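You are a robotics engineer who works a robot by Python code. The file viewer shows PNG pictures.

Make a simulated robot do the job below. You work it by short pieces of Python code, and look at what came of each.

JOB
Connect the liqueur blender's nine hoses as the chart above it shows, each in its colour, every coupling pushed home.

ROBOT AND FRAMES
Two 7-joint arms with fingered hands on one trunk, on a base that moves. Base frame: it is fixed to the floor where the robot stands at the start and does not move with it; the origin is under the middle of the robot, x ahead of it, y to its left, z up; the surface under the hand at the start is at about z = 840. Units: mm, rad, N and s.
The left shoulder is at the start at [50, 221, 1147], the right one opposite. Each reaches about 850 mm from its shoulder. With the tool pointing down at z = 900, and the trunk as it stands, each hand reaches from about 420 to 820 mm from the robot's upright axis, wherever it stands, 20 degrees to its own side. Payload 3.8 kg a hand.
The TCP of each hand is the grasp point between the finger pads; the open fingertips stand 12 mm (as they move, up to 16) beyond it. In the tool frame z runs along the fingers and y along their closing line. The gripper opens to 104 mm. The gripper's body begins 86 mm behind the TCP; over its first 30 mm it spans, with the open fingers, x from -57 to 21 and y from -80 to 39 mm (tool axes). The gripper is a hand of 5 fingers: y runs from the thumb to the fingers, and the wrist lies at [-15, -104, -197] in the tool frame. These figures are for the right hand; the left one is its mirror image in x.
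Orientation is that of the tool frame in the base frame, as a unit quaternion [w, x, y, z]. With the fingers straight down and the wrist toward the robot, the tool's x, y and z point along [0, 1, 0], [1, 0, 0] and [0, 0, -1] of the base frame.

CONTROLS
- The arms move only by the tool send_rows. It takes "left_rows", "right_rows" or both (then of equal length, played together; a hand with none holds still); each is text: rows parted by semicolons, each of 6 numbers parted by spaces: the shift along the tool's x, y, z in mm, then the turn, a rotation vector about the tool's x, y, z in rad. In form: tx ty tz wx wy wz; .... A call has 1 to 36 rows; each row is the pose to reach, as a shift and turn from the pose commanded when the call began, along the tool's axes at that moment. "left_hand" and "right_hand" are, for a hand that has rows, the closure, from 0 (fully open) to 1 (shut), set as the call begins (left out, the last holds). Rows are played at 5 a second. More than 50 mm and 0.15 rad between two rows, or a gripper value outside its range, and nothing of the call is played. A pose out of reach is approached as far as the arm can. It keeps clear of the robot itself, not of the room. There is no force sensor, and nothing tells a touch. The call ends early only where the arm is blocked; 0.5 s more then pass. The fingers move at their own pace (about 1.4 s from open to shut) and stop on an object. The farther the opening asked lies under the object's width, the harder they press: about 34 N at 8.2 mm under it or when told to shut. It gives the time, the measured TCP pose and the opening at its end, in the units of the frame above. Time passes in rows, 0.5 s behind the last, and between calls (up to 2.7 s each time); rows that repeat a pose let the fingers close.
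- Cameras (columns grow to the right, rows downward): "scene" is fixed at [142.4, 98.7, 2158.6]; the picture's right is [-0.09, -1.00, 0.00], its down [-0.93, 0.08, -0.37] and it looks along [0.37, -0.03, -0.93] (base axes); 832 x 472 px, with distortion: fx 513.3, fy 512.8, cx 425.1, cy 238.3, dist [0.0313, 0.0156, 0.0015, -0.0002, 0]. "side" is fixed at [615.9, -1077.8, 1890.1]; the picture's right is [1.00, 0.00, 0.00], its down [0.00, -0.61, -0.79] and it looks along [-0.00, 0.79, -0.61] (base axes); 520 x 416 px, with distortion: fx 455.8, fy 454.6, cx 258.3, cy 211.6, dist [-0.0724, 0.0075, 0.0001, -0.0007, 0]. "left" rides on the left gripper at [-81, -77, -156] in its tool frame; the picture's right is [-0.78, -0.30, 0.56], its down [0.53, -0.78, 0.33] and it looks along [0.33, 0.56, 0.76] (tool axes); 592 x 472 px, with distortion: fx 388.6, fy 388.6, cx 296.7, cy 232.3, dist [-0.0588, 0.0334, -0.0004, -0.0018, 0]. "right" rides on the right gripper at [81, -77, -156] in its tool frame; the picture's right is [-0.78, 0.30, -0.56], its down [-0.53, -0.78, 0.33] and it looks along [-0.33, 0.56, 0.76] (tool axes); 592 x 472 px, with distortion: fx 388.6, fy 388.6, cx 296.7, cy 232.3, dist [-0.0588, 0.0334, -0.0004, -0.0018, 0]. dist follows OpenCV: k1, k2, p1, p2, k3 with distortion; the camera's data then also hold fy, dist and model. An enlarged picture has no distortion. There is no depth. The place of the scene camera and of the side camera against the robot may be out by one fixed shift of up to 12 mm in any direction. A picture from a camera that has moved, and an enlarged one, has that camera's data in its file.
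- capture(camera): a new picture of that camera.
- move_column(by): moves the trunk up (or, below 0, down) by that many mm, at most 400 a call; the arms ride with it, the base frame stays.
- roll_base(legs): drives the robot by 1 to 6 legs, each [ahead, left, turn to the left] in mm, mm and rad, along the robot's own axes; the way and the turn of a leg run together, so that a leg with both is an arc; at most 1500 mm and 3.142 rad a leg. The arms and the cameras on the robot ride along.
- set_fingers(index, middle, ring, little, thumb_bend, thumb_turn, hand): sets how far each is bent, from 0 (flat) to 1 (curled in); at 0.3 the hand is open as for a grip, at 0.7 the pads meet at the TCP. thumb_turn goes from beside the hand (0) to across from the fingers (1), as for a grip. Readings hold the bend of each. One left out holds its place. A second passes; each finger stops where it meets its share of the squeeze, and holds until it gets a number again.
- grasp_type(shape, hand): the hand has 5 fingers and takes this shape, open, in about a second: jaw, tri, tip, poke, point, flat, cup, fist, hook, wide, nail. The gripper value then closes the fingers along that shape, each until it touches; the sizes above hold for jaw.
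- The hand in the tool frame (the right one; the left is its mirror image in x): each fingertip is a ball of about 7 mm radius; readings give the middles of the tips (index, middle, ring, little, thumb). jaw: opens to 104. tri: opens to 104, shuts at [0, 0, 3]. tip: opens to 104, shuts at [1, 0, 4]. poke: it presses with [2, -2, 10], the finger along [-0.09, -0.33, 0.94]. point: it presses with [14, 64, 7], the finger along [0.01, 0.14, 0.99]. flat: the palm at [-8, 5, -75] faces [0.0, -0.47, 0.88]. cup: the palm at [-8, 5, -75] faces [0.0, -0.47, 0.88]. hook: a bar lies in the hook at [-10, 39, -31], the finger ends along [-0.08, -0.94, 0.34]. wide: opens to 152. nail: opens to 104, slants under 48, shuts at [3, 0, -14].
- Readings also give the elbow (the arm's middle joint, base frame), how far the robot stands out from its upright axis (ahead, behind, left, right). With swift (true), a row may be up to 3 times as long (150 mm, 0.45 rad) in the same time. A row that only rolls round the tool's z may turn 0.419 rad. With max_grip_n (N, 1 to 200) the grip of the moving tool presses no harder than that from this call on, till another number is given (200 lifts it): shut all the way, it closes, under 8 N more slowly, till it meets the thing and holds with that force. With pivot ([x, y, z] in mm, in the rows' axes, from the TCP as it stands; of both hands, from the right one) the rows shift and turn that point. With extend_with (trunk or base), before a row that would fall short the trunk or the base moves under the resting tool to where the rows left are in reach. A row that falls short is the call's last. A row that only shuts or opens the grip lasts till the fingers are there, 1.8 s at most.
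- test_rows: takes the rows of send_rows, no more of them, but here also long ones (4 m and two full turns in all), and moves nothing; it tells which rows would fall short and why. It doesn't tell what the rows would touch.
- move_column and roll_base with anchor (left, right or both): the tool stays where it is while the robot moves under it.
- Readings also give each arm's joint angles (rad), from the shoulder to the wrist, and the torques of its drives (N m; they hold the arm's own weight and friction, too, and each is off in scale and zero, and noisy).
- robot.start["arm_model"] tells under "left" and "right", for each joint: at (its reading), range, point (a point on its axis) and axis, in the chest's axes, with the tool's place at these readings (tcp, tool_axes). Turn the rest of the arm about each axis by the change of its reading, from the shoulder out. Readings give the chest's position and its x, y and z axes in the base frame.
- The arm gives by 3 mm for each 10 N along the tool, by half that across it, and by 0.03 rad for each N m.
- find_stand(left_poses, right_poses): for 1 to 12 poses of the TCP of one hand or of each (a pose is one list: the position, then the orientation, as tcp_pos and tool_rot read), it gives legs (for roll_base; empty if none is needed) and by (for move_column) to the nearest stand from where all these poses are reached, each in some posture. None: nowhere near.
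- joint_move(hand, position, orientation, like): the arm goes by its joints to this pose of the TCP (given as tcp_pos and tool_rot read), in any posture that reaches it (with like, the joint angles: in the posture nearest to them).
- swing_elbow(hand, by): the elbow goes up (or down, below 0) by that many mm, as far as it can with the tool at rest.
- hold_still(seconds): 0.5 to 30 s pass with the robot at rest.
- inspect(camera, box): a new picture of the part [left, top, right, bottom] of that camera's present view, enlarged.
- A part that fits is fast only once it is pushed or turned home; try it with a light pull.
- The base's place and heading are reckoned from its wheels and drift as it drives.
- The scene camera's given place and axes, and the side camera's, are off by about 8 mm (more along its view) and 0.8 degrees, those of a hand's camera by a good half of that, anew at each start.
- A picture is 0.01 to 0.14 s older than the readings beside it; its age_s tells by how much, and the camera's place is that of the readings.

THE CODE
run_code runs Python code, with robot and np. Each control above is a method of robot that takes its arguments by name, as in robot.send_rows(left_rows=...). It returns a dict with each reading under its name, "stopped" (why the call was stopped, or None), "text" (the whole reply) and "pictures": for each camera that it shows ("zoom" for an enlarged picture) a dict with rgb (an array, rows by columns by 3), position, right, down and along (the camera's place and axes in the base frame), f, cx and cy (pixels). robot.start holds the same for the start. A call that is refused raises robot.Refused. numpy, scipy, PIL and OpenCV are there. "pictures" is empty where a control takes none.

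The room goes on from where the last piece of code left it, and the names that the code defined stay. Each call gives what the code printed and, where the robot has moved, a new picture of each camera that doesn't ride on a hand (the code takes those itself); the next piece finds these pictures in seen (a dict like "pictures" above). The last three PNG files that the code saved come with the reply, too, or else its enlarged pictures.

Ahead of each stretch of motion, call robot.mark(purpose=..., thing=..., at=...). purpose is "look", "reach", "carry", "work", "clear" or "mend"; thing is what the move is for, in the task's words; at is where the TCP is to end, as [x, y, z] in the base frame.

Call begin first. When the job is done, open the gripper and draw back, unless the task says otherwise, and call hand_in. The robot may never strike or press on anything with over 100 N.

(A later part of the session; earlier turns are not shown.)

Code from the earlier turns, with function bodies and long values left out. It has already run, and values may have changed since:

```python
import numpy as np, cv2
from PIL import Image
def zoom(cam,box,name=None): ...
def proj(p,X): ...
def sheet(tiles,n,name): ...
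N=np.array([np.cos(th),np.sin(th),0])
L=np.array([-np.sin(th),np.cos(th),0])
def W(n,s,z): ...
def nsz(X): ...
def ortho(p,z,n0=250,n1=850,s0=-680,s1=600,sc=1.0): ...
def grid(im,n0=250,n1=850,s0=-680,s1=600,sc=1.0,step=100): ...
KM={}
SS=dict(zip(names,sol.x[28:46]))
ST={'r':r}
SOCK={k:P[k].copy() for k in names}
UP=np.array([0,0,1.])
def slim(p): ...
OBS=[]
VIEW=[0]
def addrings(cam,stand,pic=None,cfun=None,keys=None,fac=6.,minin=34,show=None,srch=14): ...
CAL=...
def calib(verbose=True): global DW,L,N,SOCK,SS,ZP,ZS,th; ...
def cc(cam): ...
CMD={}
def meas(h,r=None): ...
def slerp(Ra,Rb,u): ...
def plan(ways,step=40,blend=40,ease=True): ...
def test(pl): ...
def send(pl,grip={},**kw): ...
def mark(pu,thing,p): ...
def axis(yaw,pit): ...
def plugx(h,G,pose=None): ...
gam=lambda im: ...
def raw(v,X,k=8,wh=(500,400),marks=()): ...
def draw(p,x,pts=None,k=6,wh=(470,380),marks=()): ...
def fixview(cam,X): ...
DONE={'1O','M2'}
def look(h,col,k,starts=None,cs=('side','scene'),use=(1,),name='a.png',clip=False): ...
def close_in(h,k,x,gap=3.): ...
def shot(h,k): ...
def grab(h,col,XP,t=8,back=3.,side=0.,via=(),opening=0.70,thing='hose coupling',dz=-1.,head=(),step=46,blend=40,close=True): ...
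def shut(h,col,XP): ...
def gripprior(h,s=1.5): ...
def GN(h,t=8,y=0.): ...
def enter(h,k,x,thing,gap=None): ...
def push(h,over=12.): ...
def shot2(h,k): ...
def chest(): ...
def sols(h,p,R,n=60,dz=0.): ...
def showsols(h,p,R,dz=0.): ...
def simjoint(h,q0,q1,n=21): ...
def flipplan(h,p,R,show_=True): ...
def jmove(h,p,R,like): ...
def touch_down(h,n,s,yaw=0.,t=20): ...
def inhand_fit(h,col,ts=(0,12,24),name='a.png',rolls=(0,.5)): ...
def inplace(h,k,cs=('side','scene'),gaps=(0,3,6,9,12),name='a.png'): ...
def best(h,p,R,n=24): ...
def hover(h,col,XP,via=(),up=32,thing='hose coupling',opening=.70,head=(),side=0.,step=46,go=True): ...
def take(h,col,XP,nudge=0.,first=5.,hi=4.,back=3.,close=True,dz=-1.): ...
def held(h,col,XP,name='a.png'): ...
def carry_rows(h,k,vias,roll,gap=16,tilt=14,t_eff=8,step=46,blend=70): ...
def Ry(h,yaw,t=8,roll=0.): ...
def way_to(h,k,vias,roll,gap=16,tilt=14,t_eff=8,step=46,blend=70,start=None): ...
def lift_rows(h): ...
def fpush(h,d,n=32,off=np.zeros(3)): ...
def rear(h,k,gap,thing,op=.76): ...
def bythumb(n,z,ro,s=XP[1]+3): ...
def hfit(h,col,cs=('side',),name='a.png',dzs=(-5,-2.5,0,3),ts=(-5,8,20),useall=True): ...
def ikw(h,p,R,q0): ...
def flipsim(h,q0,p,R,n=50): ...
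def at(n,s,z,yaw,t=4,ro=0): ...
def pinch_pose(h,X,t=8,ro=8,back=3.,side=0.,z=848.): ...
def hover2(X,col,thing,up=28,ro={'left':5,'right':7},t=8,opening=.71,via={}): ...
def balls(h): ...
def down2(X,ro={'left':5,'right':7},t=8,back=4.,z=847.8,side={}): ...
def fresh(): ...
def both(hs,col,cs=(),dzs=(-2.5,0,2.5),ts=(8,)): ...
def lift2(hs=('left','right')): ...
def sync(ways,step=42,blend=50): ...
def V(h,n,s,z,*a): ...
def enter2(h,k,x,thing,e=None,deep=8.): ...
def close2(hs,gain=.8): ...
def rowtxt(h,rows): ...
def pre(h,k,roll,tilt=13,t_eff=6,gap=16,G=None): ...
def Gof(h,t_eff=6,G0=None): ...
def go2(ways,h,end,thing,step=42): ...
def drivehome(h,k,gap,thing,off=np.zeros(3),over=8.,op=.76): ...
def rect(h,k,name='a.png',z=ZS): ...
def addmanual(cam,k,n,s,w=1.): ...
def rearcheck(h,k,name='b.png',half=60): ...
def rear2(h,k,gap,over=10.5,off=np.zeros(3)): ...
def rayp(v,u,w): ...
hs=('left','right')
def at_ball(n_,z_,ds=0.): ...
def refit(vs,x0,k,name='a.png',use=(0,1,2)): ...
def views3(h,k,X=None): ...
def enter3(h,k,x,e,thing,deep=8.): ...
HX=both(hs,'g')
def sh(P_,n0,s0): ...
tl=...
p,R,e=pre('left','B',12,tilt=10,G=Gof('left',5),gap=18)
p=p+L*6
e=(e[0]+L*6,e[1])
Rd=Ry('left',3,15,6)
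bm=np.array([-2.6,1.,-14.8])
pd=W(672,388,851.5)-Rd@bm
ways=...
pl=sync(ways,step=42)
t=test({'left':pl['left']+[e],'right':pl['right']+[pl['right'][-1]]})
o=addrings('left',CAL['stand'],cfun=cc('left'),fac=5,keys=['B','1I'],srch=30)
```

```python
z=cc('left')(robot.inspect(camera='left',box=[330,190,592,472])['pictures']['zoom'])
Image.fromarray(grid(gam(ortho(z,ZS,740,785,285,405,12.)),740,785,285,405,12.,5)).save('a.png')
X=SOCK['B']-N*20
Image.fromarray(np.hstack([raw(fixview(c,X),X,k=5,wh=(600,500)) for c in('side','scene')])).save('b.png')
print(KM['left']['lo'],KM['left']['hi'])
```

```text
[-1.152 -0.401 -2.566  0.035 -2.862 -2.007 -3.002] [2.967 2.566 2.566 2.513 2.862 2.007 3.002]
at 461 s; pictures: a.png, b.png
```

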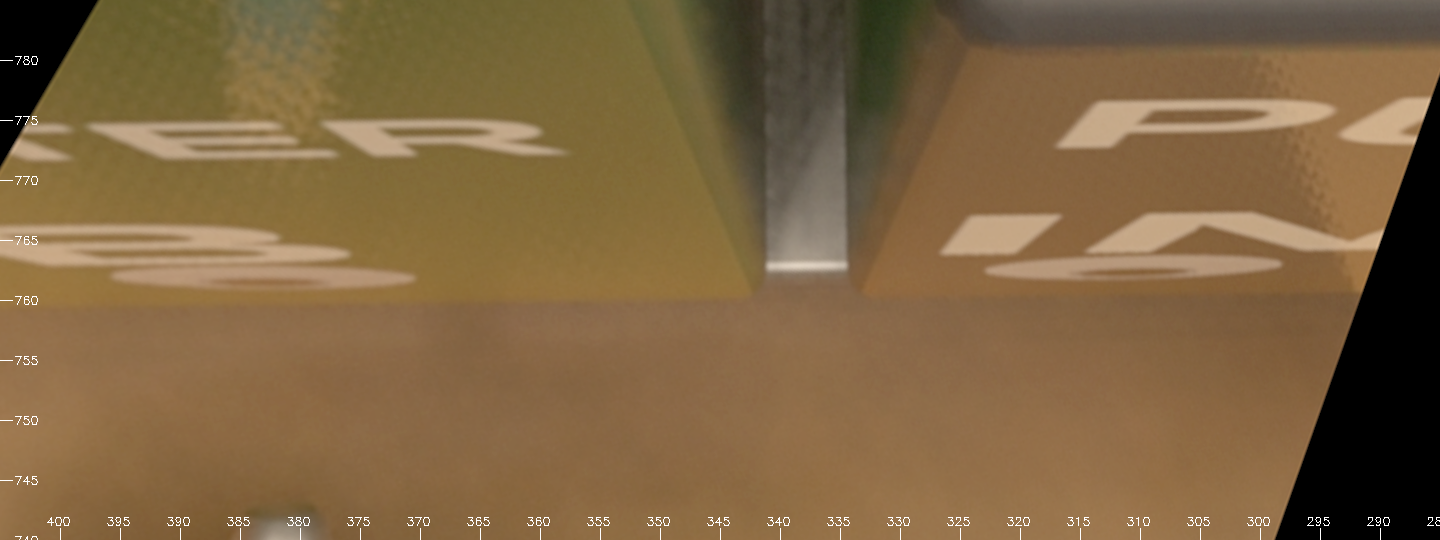

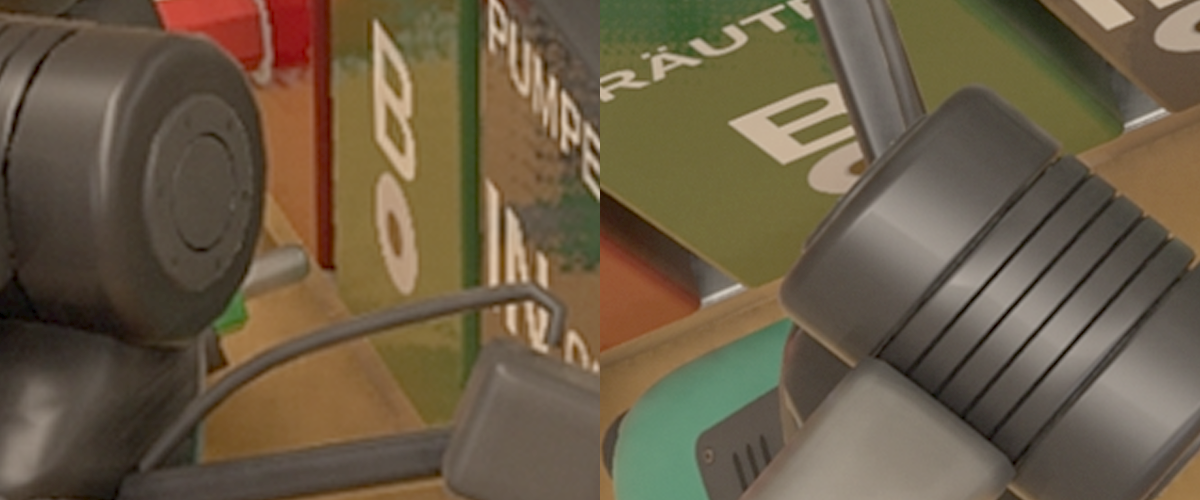

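```python
zz=robot.inspect(camera='left',box=[330,190,592,472])['pictures']['zoom']; VIEW[0]+=1
for k,n_,s_ in(('B',761.9,383.0),('1I',762.7,310.5)):
    OBS.append(('left',VIEW[0],CAL['stand'],slim(zz),k,proj(cc('left')(zz),W(n_,s_,ZS))[0],.6))
calib()
x,g,vs=look('left','g','B',starts=[plugx('left',Gof('left',t)) for t in(-3,5,13)],use=(1,)); rect('left','B','b.png')
```

```text
rms 0.32 wall [  0.364 763.748 889.694 852.936] sd [0.003 1.201 1.542 1.622] s 11.5 2.1
scene [-7.2 -7.4 -6.3] [-12.6 -10.1 -19.5]
side [17.9 -2.9 13.8] [ -4.2 -22.   -6.4]
left [ 3.8 -2.   3.2] [-2.8 -4.9 -1. ]
right [-0.9  1.2 -2.3] [-4.5 -3.5  3.7]
{0: array([ 2.191, -0.394, -0.015]), 1: array([ 2.194, -1.355, -0.014]), 2: array([ 3.089, -3.262, -0.011]), 3: array([ 4.09 , -4.152, -0.006]), 4: array([ 3.742, -1.928, -0.007]), 5: array([ 0.821, -4.548, -0.003])} last views [array([-0. ,  0.2, -0.3, -0.5,  0.4, -0.1]), array([-0.3, -0.1, -0.1,  0.1, -0.3,  0. ]), array([0.2, 0.2, 0.3, 0.1, 0.3, 0.9])]
rings [None, array([0.4, 0.3]), array([ 0.1, -0.2])]
53.4 n 714.3 s 378.3 z 882.0 yaw 1.6 pit 10.1 roll -47 [33.9 19.4] tip [-20.    0.1  -2.5]
38.7 n 712.9 s 379.8 z 878.7 yaw 2.2 pit 4.5 roll -21 [29.8  8.9] tip [-20.9   1.9  -8.7]
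34.3 n 713.0 s 380.2 z 879.6 yaw 3.2 pit 5.1 roll -11 [25.6  8.6] tip [-20.9   2.7  -7.4]
in hand [ -5.8  -0.2 -13.1] [-1.    0.03  0.08]
379.0615698695423 763.7481723241997
at 461 s; pictures: a.png, b.png
```

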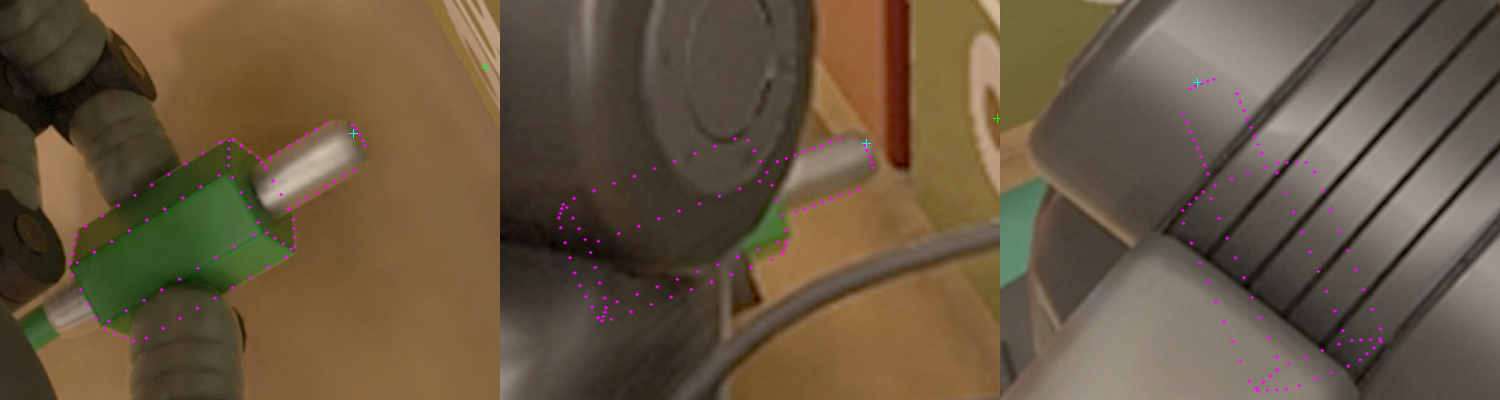

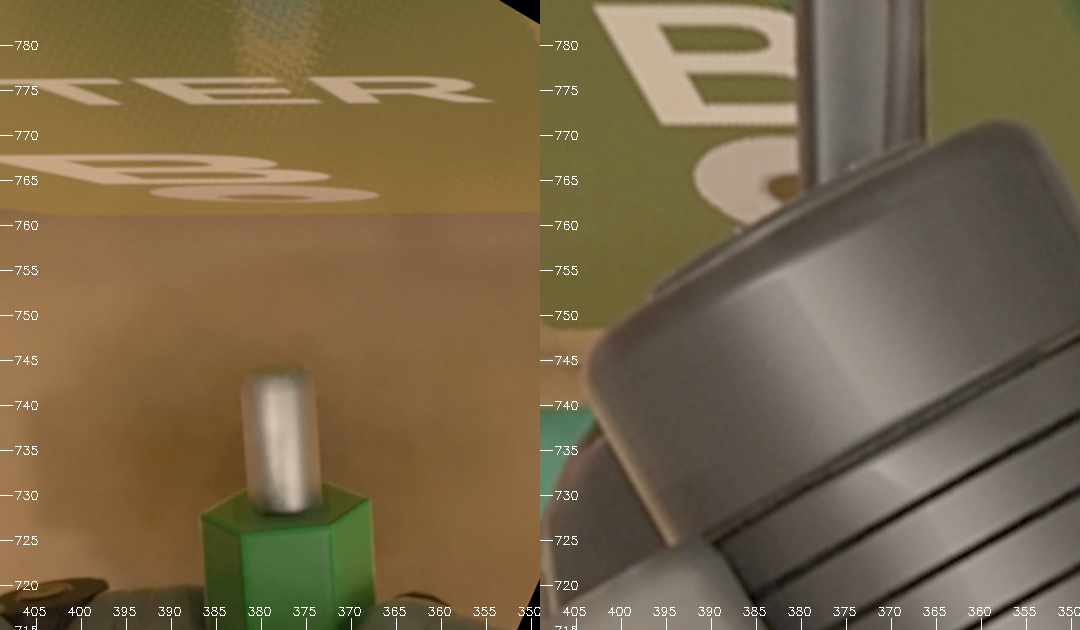

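```python
pb,Ra=CMD['left']; p1=pb+N*16+L*.6+UP*2.3
mark('work','green hose into B KRÄUTER',p1)
send({'left':[(pb+N*9+L*.4+UP*1.7,Ra),(p1,Ra)]})
vs=views3('left','B'); x=refit(vs,plugx('left',g),'B',use=(0,1)); rect('left','B','b.png')
```

```text
left 2 rows at [730.1 375.4 871.9] err [ 0.6 -0.  -0.6] [ 1. -1.  2.] w 12.3 q [ 1.72 -0.02 -2.02  0.87 -1.72  1.44 -0.58]
[None, None, array([-0.1, -0.1])]
n 732.3 s 379.6 z 884.4 yaw 1.1 pit 10.6 roll -48 [34.2 22.5] tip [-2.   1.1  0.2]
n 732.4 s 379.4 z 884.8 yaw 1.2 pit 10.7 roll -48 [34.2 21.1] tip [-1.9  1.   0.6]
n 732.5 s 379.5 z 884.8 yaw 1.0 pit 11.0 roll -48 [34.7 18.8] tip [-1.8  0.9  0.8]
379.0615698695423 763.7481723241997
at 462 s; pictures: scene, side, a.png, b.png
```

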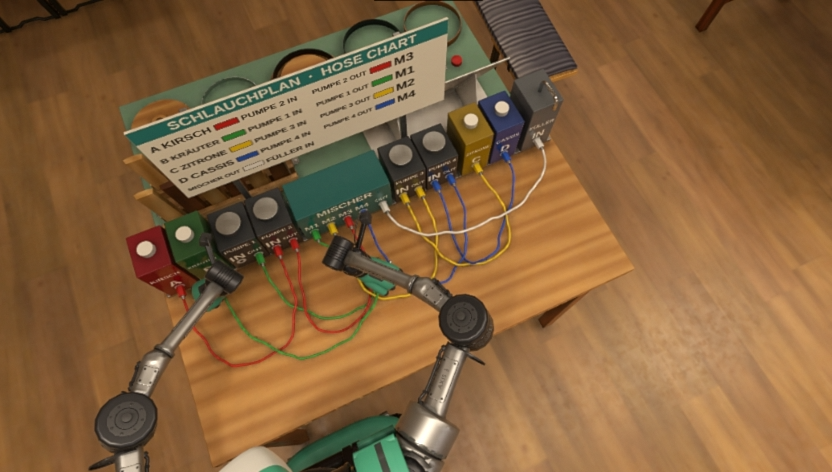

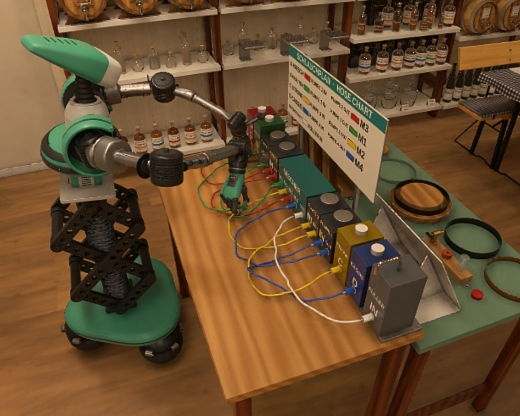

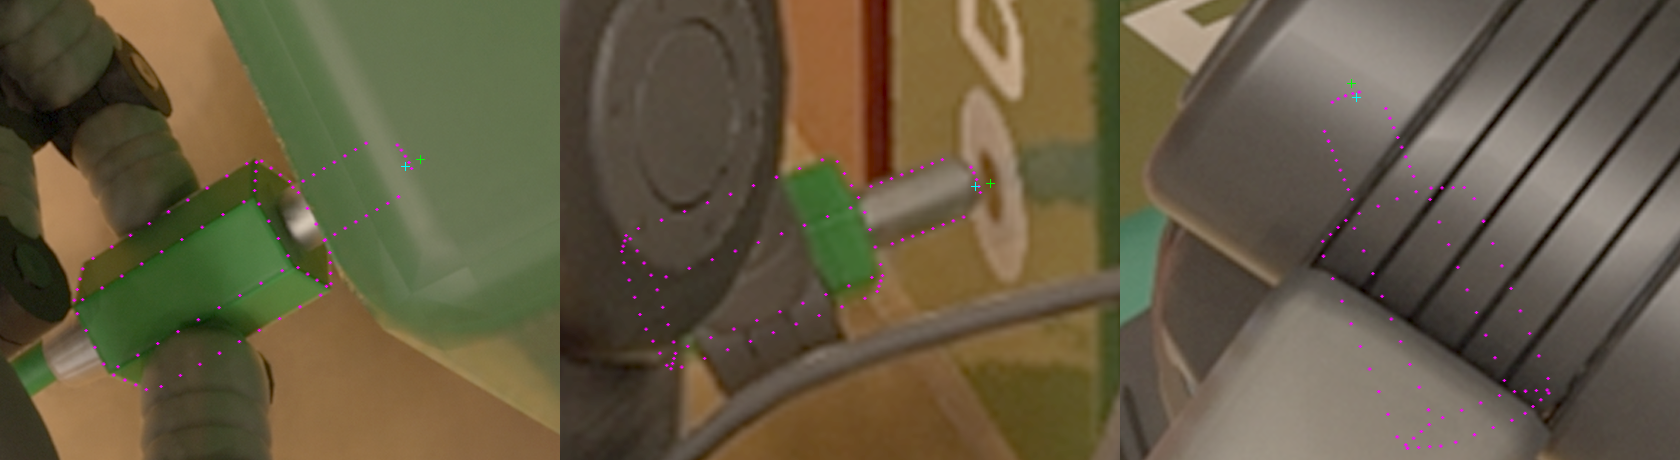

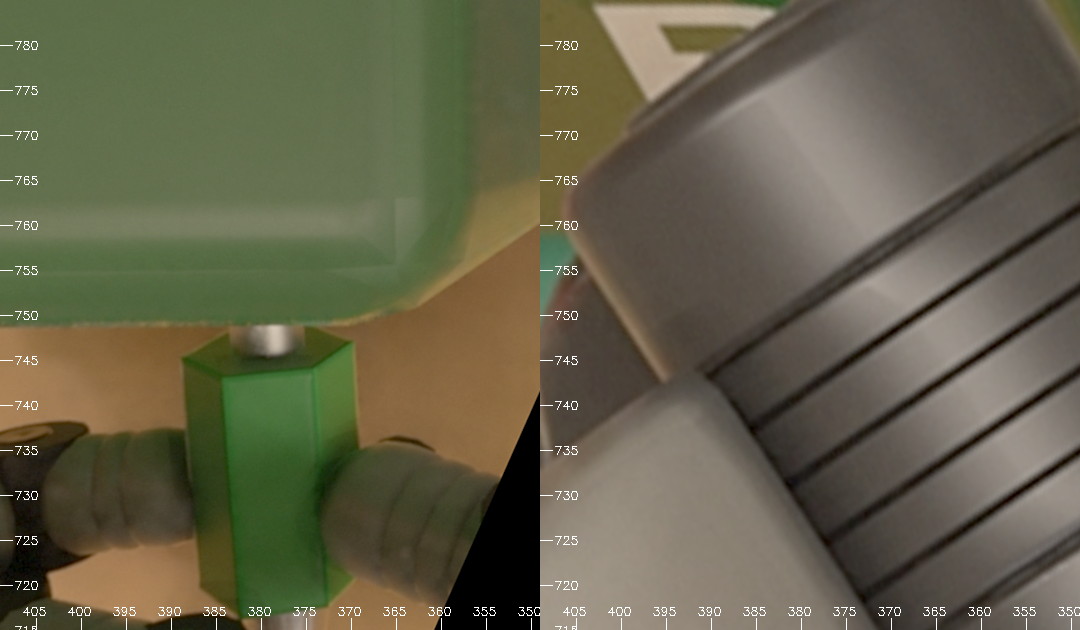

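```python
pb,Ra=CMD['left']; e_=np.array([-2,.6,.9]); p1=pb-L*e_[1]-UP*e_[2]-N*e_[0]; a0=axis(x[3],x[4])
rows=[(p1+N*d+(a0-axis(x[3]*(1-u),x[4]*(1-u)))*30,Ra) for d,u in[(-.5,0),(4.2,.05),(6.3,.5),(7.8,1.)]]
print(test({'left':rows+[(rows[-1][0]+N*20,Ra)]})[:200])
mark('work','green hose into B KRÄUTER',rows[-1][0]); r=send({'left':rows}); print(r['left_fingertips'])
vs=views3('left','B'); x=refit(vs,[738.5,SS['B'],889,0,np.radians(2),np.radians(-48)],'B',use=(1,)); rearcheck('left','B')
```

```text
every row is in reach
left fingertips at the last pose, as now bent (base frame): [[569.0, 635.0, 888.0], [551.0, 621.0, 926.0], [535.0, 613.0, 929.0], [523.0, 609.0, 932.0], [577.0, 610.0, 895.0]]
left 4 rows at [738.  375.3 876.1] err [-0.8 -0.1 -1. ] [3. 1. 2.] w 12.4 q [ 1.68 -0.03 -1.93  0.79 -1.8   1.48 -0.63]
[[-3.1, 13.4, -14.4], [8.6, -3.4, -54.3], [25.1, -5.9, -60.9], [37.4, -6.4, -67.5], [-2.1, -15.5, -14.8]]
[None, None, array([-0.1, -0.1])]
n 738.0 s 379.4 z 889.0 yaw 6.0 pit -3.6 roll -45 [30.3] tip [ 4.1  3.4 -2.6]
n 737.9 s 379.4 z 889.1 yaw 4.6 pit -1.2 roll -41 [29.7] tip [ 4.   2.8 -1.3]
n 737.9 s 379.4 z 889.1 yaw 5.6 pit -2.3 roll -42 [29.3] tip [ 4.   3.2 -1.9]
at 463 s; pictures: scene, side, a.png, b.png
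```

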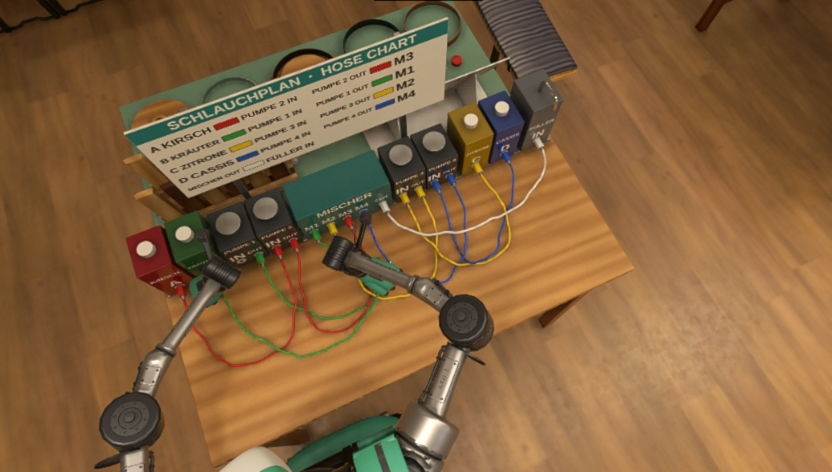

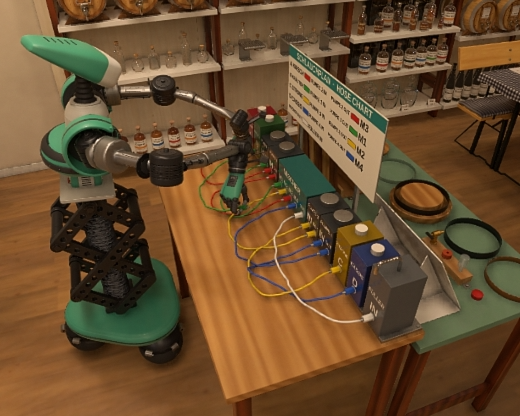

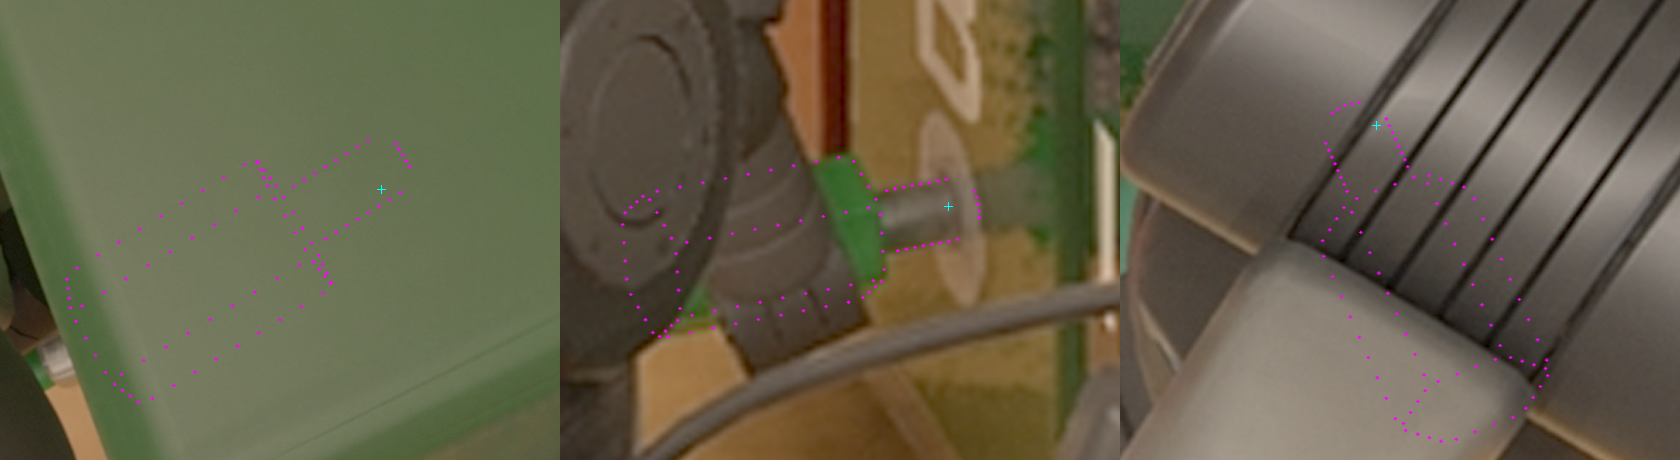

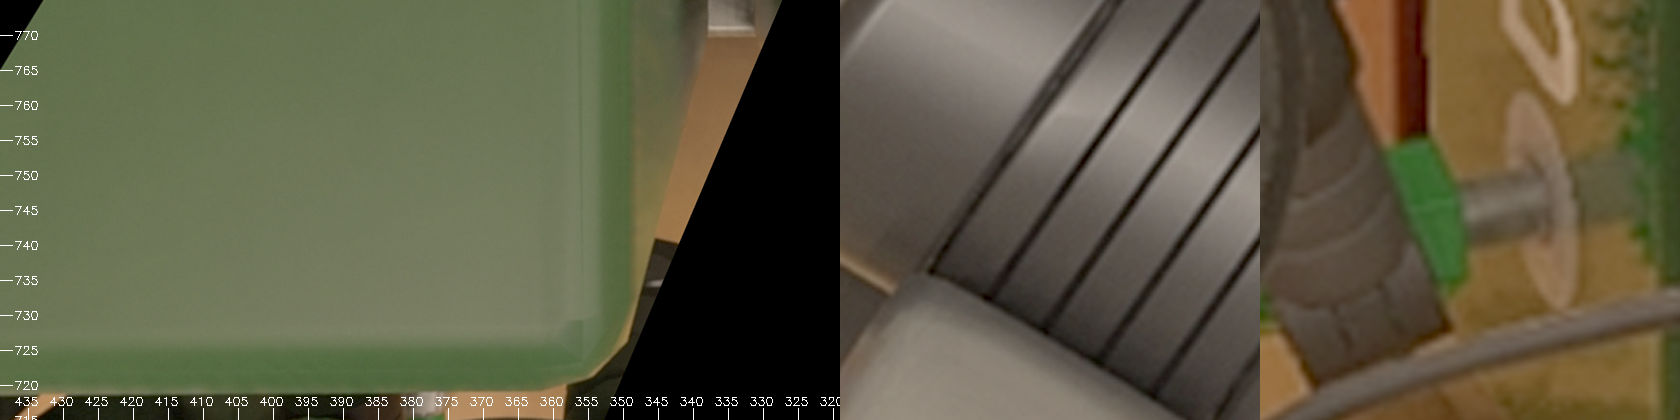

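```python
mark('work','green hose into B KRÄUTER',CMD['left'][0]+N*11.5)
p_=meas('left')[0]; r=fpush('left',11.5+7.5,off=UP*.5); adv=(meas('left')[0]-p_)@N; print('advance',adv)
v=fixview('side',SOCK['B']-N*8); a=raw(v,SOCK['B']-N*10,k=10,wh=(600,500),marks=[(SOCK['B'],(0,255,0))])
r=rear('left','B',max(0,11.5-adv+2),'green hose into B KRÄUTER',op=.77)
v=fixview('side',SOCK['B']-N*8); b=raw(v,SOCK['B']-N*10,k=10,wh=(600,500),marks=[(SOCK['B'],(0,255,0))])
Image.fromarray(np.hstack([a,b])).save('a.png'); rearcheck('left','B')
```

```text
left 5 rows at [752.  375.7 876.3] err [-5.7  0.3 -1.3] [0. 3. 8.] w 10.4 q [ 1.6  -0.11 -1.81  0.58 -1.92  1.49 -0.74]
[[-3.5, 11.5, -14.7], [9.2, -1.9, -57.2], [25.2, -4.4, -65.9], [36.5, -5.2, -69.6], [0.8, -11.7, -16.1]] [23.29, 1.53, 3.33, -1.85, -3.03, -2.88, 0.6]
advance 14.070859536092643
left 5 rows at [727.6 377.6 875. ] err [-0.4  1.3 -1.1] [-0. -3.  3.] w 24.8 q [ 1.59  0.04 -1.72  0.89 -2.02  1.58 -0.61]
at 466 s; pictures: scene, side, a.png, b.png
```

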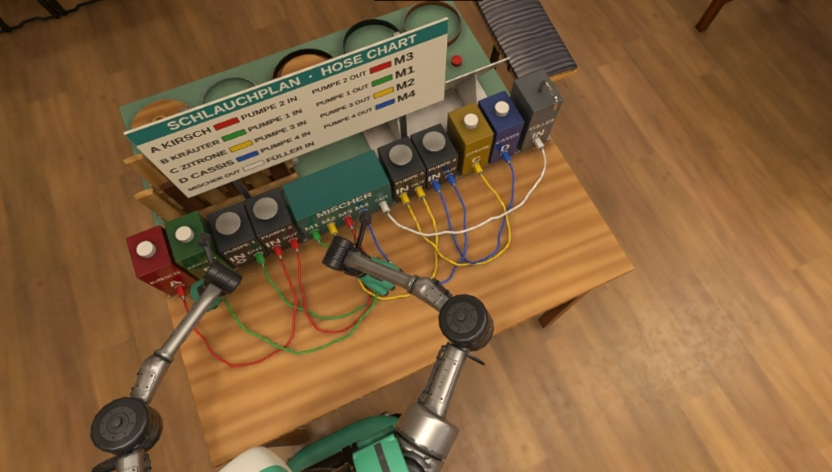

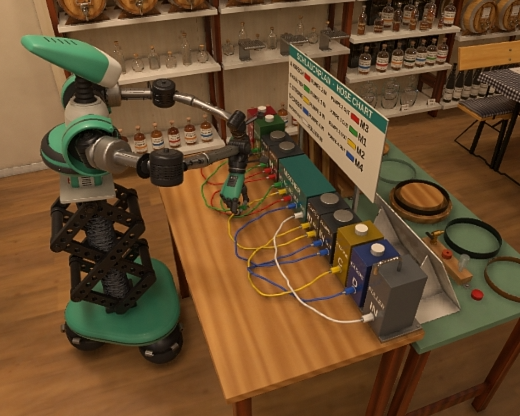

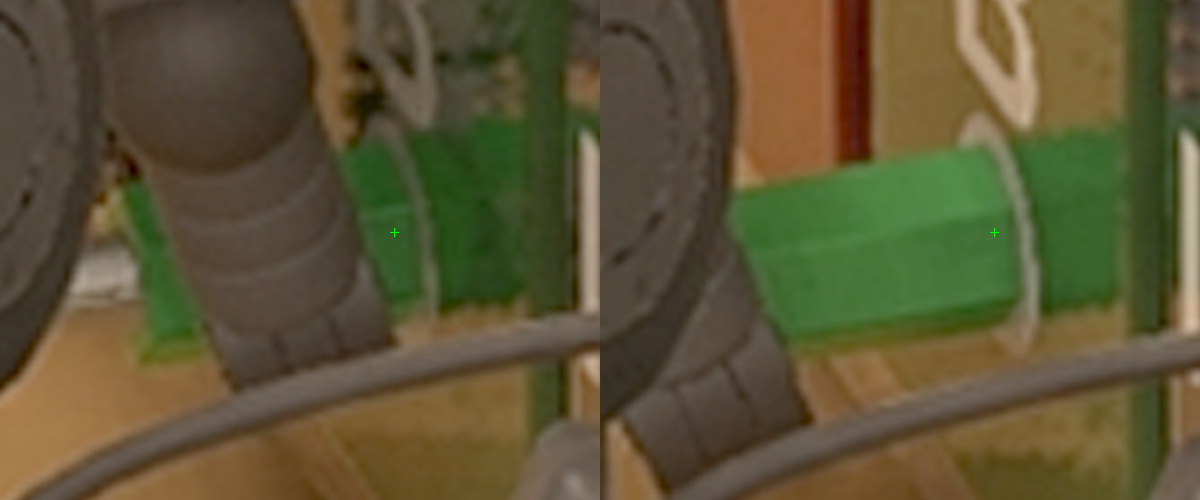

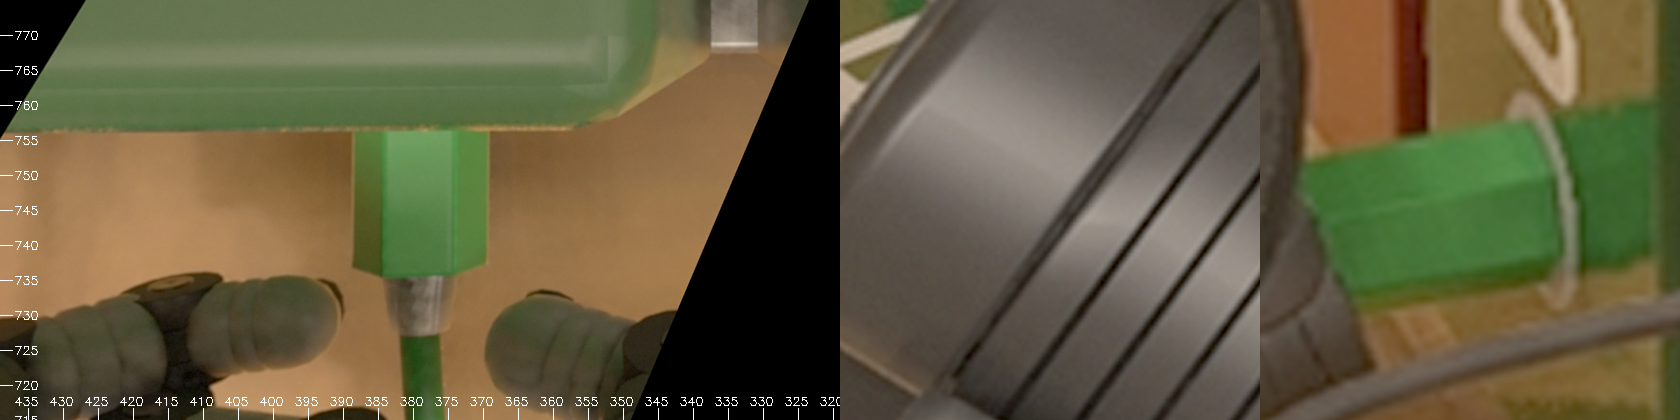

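```python
DONE.add('B')
HX['right']=hfit('right','g',cs=('side',),name='b.png',dzs=(-2.5,0,2.5),ts=(-8,0,8))
X=W(800,379,1030); mk=[(W(790,379,1045),(255,0,0)),(W(790,379,1025),(0,255,0)),(W(763.7,339,1025),(0,255,255))]
Image.fromarray(np.hstack([raw(fixview(c,X),X,k=4,wh=(560,560),marks=mk) for c in('scene','side')])).save('a.png')
for ro in(-2,1,4):
  for tilt in(14,17):
    p,R,e=pre('right','1I',ro,tilt=tilt,G=Gof('right',5))
    pl=plan({'right':[V('right',600,110,945,-32,13,5),V('right',640,255,940,-12,18,4),(p-N*40+UP*14+L*8,R),(p,R)]},step=44)['right']
    t=test({'right':pl+[(e[0]-N*2,e[1])]})
    print(ro,tilt,'cam',nsz(e[0]-N*8+e[1]@np.array([85,-84,-165.])).round(0),'ok' if t.startswith('every') else t[:130])
```

```text
[42.4 31.9] n 572.3 s -25.8 z 922.5 yaw -48.0 pit 27.2 roll -16 [  5.6  -3.6 -14.9] [ 0.95 -0.03 -0.3 ]
[44.1 27.1] n 572.2 s -25.8 z 922.4 yaw -48.1 pit 27.0 roll 45 [  5.6  -3.5 -14.8] [ 0.95 -0.03 -0.3 ]
[40.1 28.9] n 572.1 s -25.8 z 922.2 yaw -47.8 pit 26.9 roll 44 [  5.5  -3.4 -14.7] [ 0.96 -0.03 -0.29]
-2 14 cam [ 779.  395. 1056.] right hand would fall short: row 7, 8, 9, 10, 11, 12 (row 7: the arm would meet the other arm; short by 32.0 mm and 0.07 rad; the 
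-2 17 cam [ 771.  395. 1057.] right hand would fall short: row 7, 8, 9, 10, 11, 12 (row 7: the arm would meet the other arm; short by 32.0 mm and 0.07 rad; the 
1 14 cam [ 778.  387. 1060.] right hand would fall short: row 7, 8, 9, 10, 11, 12 (row 7: the arm would meet the other arm; short by 32.0 mm and 0.07 rad; the 
1 17 cam [ 770.  387. 1062.] right hand would fall short: row 7, 8, 9, 10, 11, 12 (row 7: the arm would meet the other arm; short by 32.0 mm and 0.087 rad; the
4 14 cam [ 777.  378. 1064.] right hand would fall short: row 7, 8, 9, 10, 11, 12 (row 7: the arm would meet the other arm; short by 32.0 mm and 0.07 rad; the 
4 17 cam [ 768.  378. 1065.] right hand would fall short: row 7, 8, 9, 10, 11, 12 (row 7: the arm would meet the other arm; short by 34.0 mm and 0.087 rad; the
at 466 s; pictures: scene, side, b.png, a.png
```

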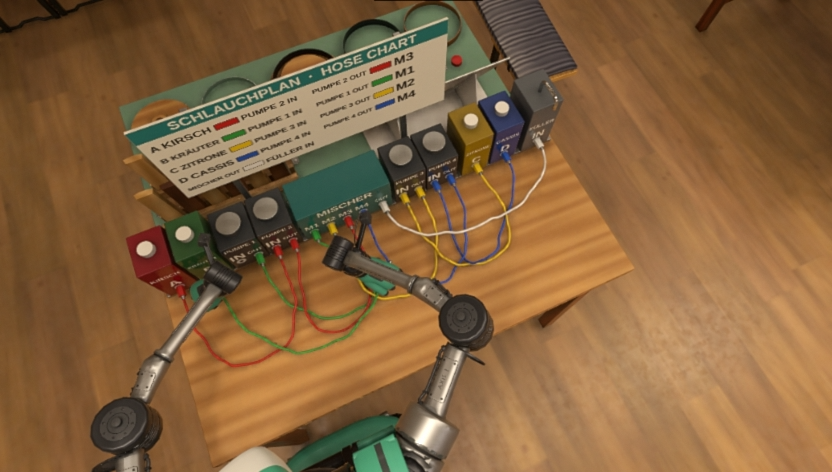

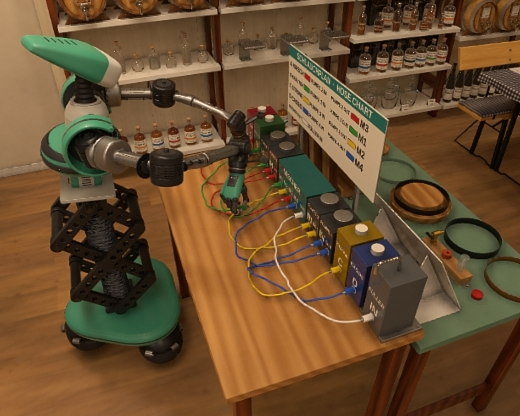

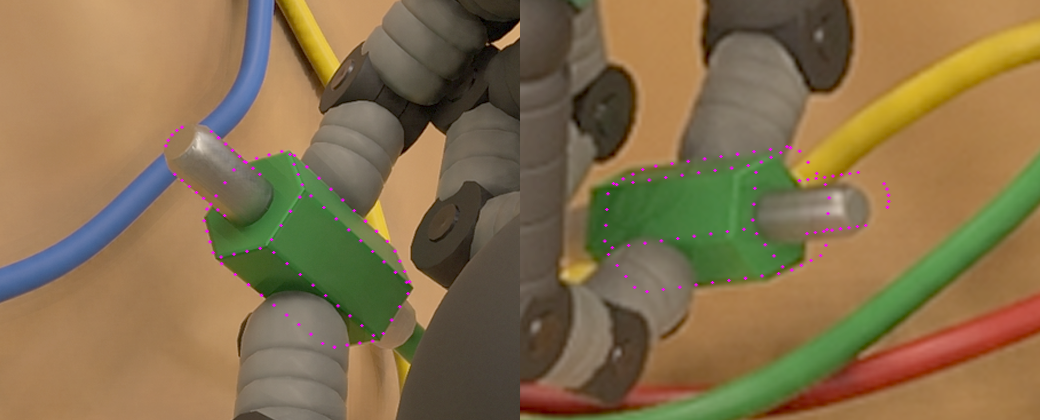

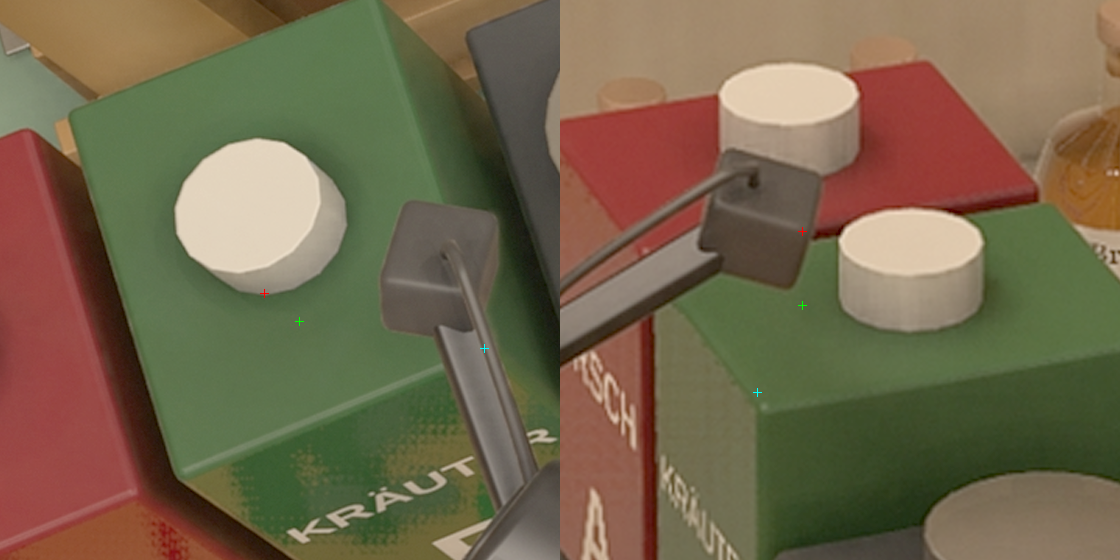

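```python
zc=cc('scene')(zoom('scene',[170,230,400,380]))
Image.fromarray(grid(gam(ortho(zc,848,420,790,-60,520,2.6)),420,790,-60,520,2.6,20)).save('a.png')
print(ST['r']['right_fingertips'])
```

```text
[[4.1, 9.4, -14.5], [-7.6, -3.1, -53.1], [-24.9, -6.4, -62.3], [-37.3, -7.3, -66.7], [2.6, -18.1, -15.6]]
at 466 s; pictures: a.png
```

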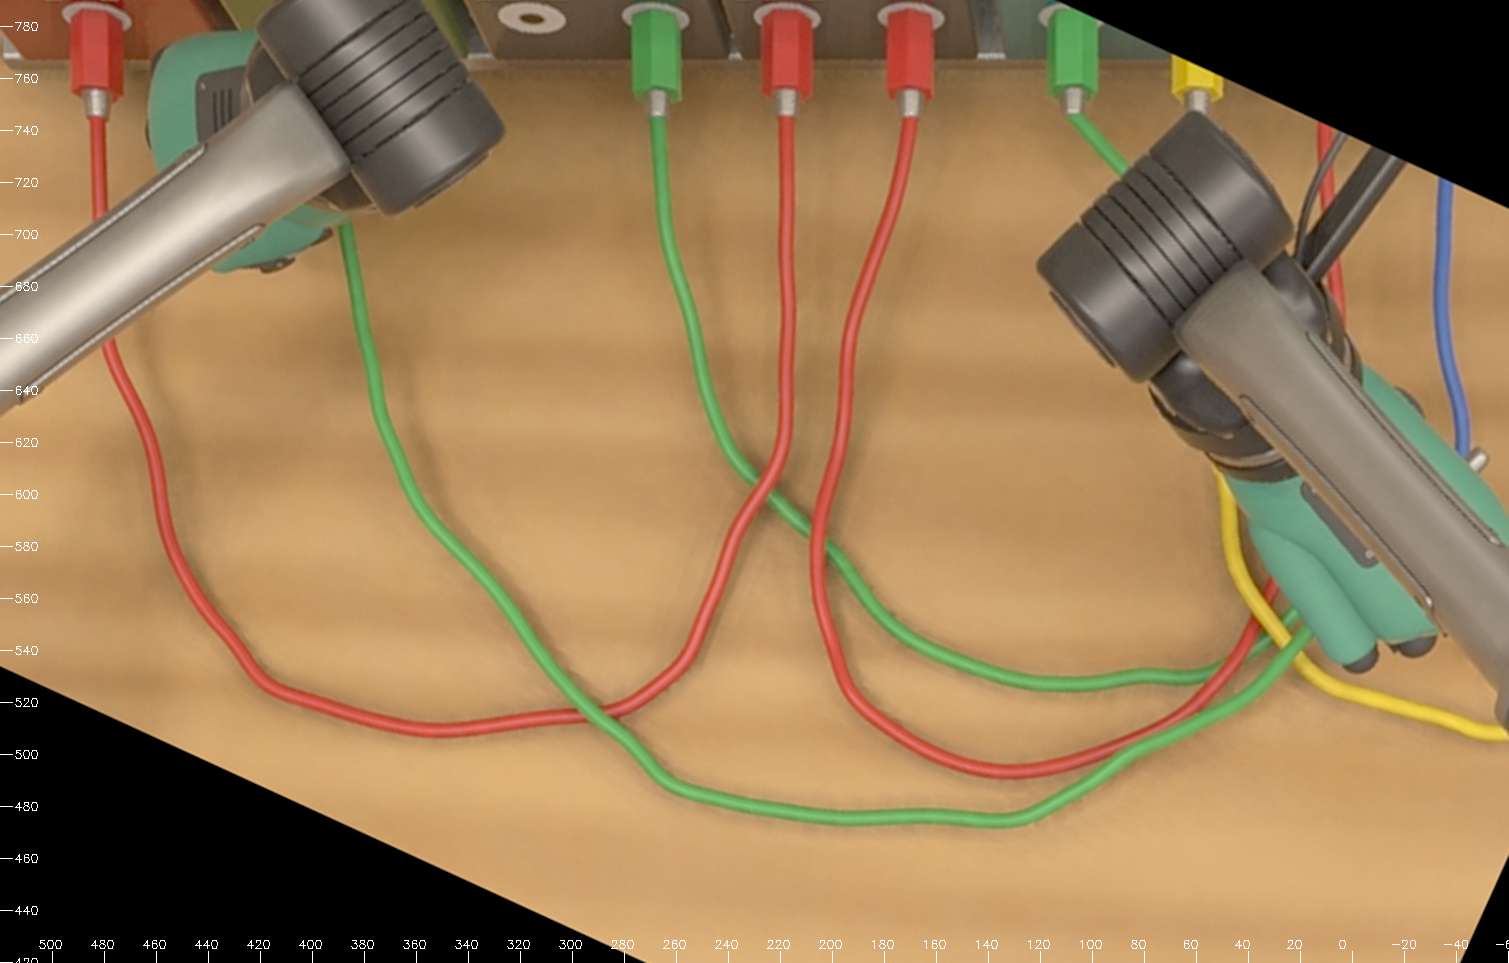

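```python
X=W(535,30,865)
Image.fromarray(np.hstack([raw(fixview(c,X),X,k=5,wh=(700,600)) for c in('scene','side')])).save('a.png')
```

```text
at 466 s; pictures: a.png
```

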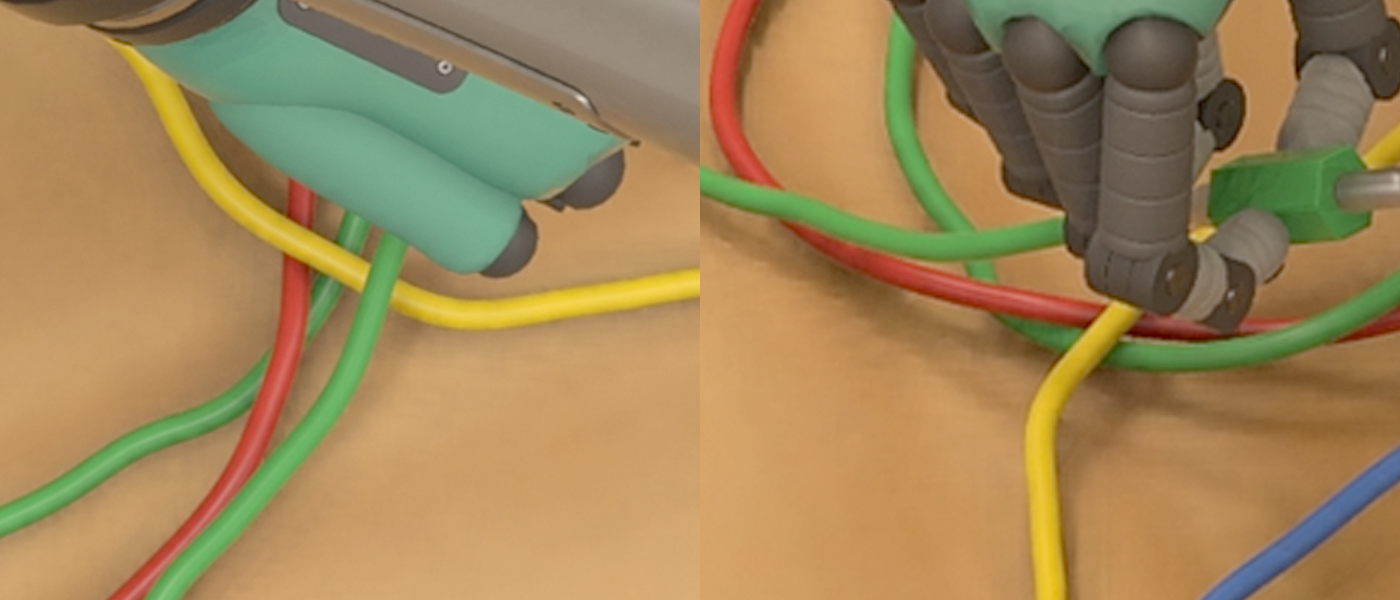

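```python
pb,Ra=CMD['left']
wl=[(pb-Ra[:,2]*18-N*2,Ra),(pb-Ra[:,2]*45-N*10,Ra),V('left',610,500,960,25,12,8),V('left',500,640,985,52,10,5)]
rl=plan({'left':wl},step=46,blend=25)['left']; print(len(rl))
G=Gof('right',5); G['c']=G['c']+[0,-1.8,0]
def plan1I(ro,tilt):
    p,R,e=pre('right','1I',ro,tilt=tilt,G=G,gap=18)
    Rd=Ry('right',0,17,4); bm=np.array([3.3,-4.3,-15.]); pd=W(668,314,853)-Rd@bm
    rr=[CMD['right']]*2+plan({'right':[V('right',600,110,945,-32,12,6),V('right',632,262,935,-9,15,5),V('right',652,304,885,-2,16,4),(pd,Rd)]},step=38,blend=35)['right']
    rr+=[(pd+(p-pd)*u+UP*(p-pd)[2]*w,slerp(Rd,R,u)) for u,w in((.18,-.08),(.5,.1),(.82,.1),(1,0))]
    return rr,p,R,e
for ro in(-3,0,3):
  for tilt in(13,16):
    rr,p,R,e=plan1I(ro,tilt); rl2=rl+[rl[-1]]*(len(rr)-len(rl))
    t=test({'right':rr+[(e[0]-N*3,e[1])],'left':rl2+[rl[-1]]})
    print(ro,tilt,len(rr),nsz(e[0]).round(),'ok' if t.startswith('every') else t[:200])
for a,b in zip(rl2,rr): print(nsz(a[0]).round(0),nsz(b[0]).round(0),'wrists',round(np.linalg.norm(a[0]+a[1]@np.array([15,-104,-197.])-b[0]-b[1]@np.array([-15,-104,-197.]))))
```

```text
10
-3 13 19 [759. 303. 876.] right hand would fall short: row 20 (row 20: joint 2 at its end (1 is at the shoulder); short by 17.0 mm and 0.0 rad; the last pose is in reach with the trunk moved by -150.0 mm; with extend_with the 
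-3 16 19 [760. 303. 876.] right hand would fall short: row 20 (row 20: joint 2 at its end (1 is at the shoulder); short by 10.0 mm and 0.0 rad; the last pose is in reach with the trunk moved by -150.0 mm; with extend_with the 
0 13 19 [759. 304. 875.] right hand would fall short: row 20 (row 20: joint 2 at its end (1 is at the shoulder); short by 9.0 mm and 0.0 rad; the last pose is in reach with the trunk moved by -150.0 mm; with extend_with the r
0 16 19 [761. 304. 875.] ok
3 13 19 [759. 305. 875.] ok
3 16 19 [761. 305. 875.] ok
[720. 381. 896.] [570. -24. 905.] wrists 260
[695. 400. 924.] [570. -24. 905.] wrists 271
[668. 432. 935.] [574.  -8. 910.] wrists 273
[640. 464. 947.] [581.  25. 920.] wrists 260
[613. 496. 958.] [588.  58. 930.] wrists 250
[586. 530. 965.] [596.  92. 939.] wrists 247
[559. 565. 972.] [603. 126. 943.] wrists 246
[532. 599. 978.] [611. 160. 942.] wrists 248
[511. 626. 983.] [618. 195. 939.] wrists 246
[500. 640. 985.] [625. 229. 937.] wrists 230
[500. 640. 985.] [634. 262. 928.] wrists 204
[500. 640. 985.] [644. 287. 905.] wrists 193
[500. 640. 985.] [655. 304. 877.] wrists 197
[500. 640. 985.] [664. 309. 851.] wrists 213
[500. 640. 985.] [669. 311. 837.] wrists 222
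[500. 640. 985.] [678. 310. 840.] wrists 223
[500. 640. 985.] [693. 308. 855.] wrists 219
[500. 640. 985.] [708. 306. 865.] wrists 219
[500. 640. 985.] [717. 305. 867.] wrists 221
at 466 s; pictures: scene, side
```

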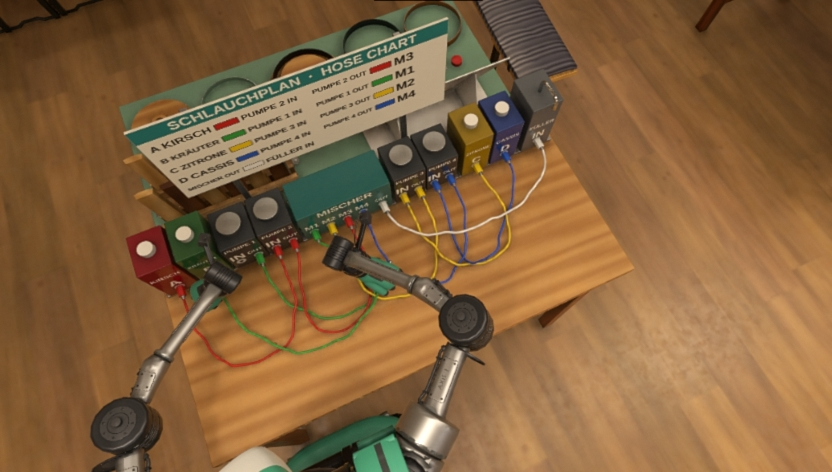

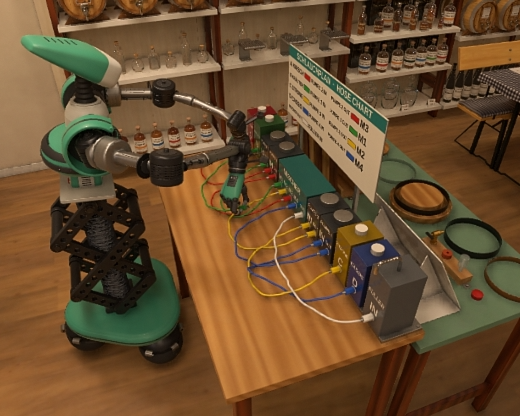

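```python
wl[-1]=V('left',490,665,985,54,10,5); rl=plan({'left':wl},step=46,blend=25)['left']
rr,p,R,e=plan1I(2,16); rl2=rl+[rl[-1]]*(len(rr)-len(rl))
t=test({'right':rr+[(e[0]-N*2,e[1])],'left':rl2+[rl[-1]]}); print(t[:100])
if t.startswith('every'):
    mark('carry','green hose to PUMPE 1 IN',p); r=send({'left':rl2,'right':rr})
    x,g,vs=look('right','g','1I',starts=[plugx('right',dict(Gof('right',t_),c=G['c'])) for t_ in(-5,5,14)],use=(1,2)); rect('right','1I','b.png')
```

```text
every row is in reach
left fingertips at the last pose, as now bent (base frame): [[201.0, 802.0, 99
left 19 rows at [489.8 665.  985.2] err [-0.2  0.   0.2] [ 1. -1. -0.] w 24.3 q [ 2.2   1.02 -2.13  1.94 -1.4   1.96  0.25]
right 19 rows at [716.7 303.5 869.1] err [ 0.1 -0.7  2.1] [-0.  0.  0.] w 9.3 q [ 1.6  -0.06 -1.85  0.88 -2.07  1.66 -0.44]
rings [array([-1.5, -1.1]), array([0.2, 0.1]), array([ 0. , -0.1])]
71.2 n 715.2 s 306.6 z 882.3 yaw 4.0 pit 17.3 roll -20 [32.7 25.6 12.9] tip [-20.    1.5   1.5]
60.2 n 715.0 s 306.1 z 881.5 yaw 1.8 pit 15.4 roll -17 [43.4 10.9  5.9] tip [-19.8  -0.1  -0.3]
51.4 n 714.8 s 305.5 z 880.3 yaw 3.1 pit 14.6 roll -18 [38.   8.6  4.8] tip [-19.9   0.   -1.9]
in hand [  3.3  -3.5 -12.7] [ 1.   -0.07  0.07]
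307.08018847070844 763.7481723241997
at 471 s; pictures: scene, side, a.png, b.png
```

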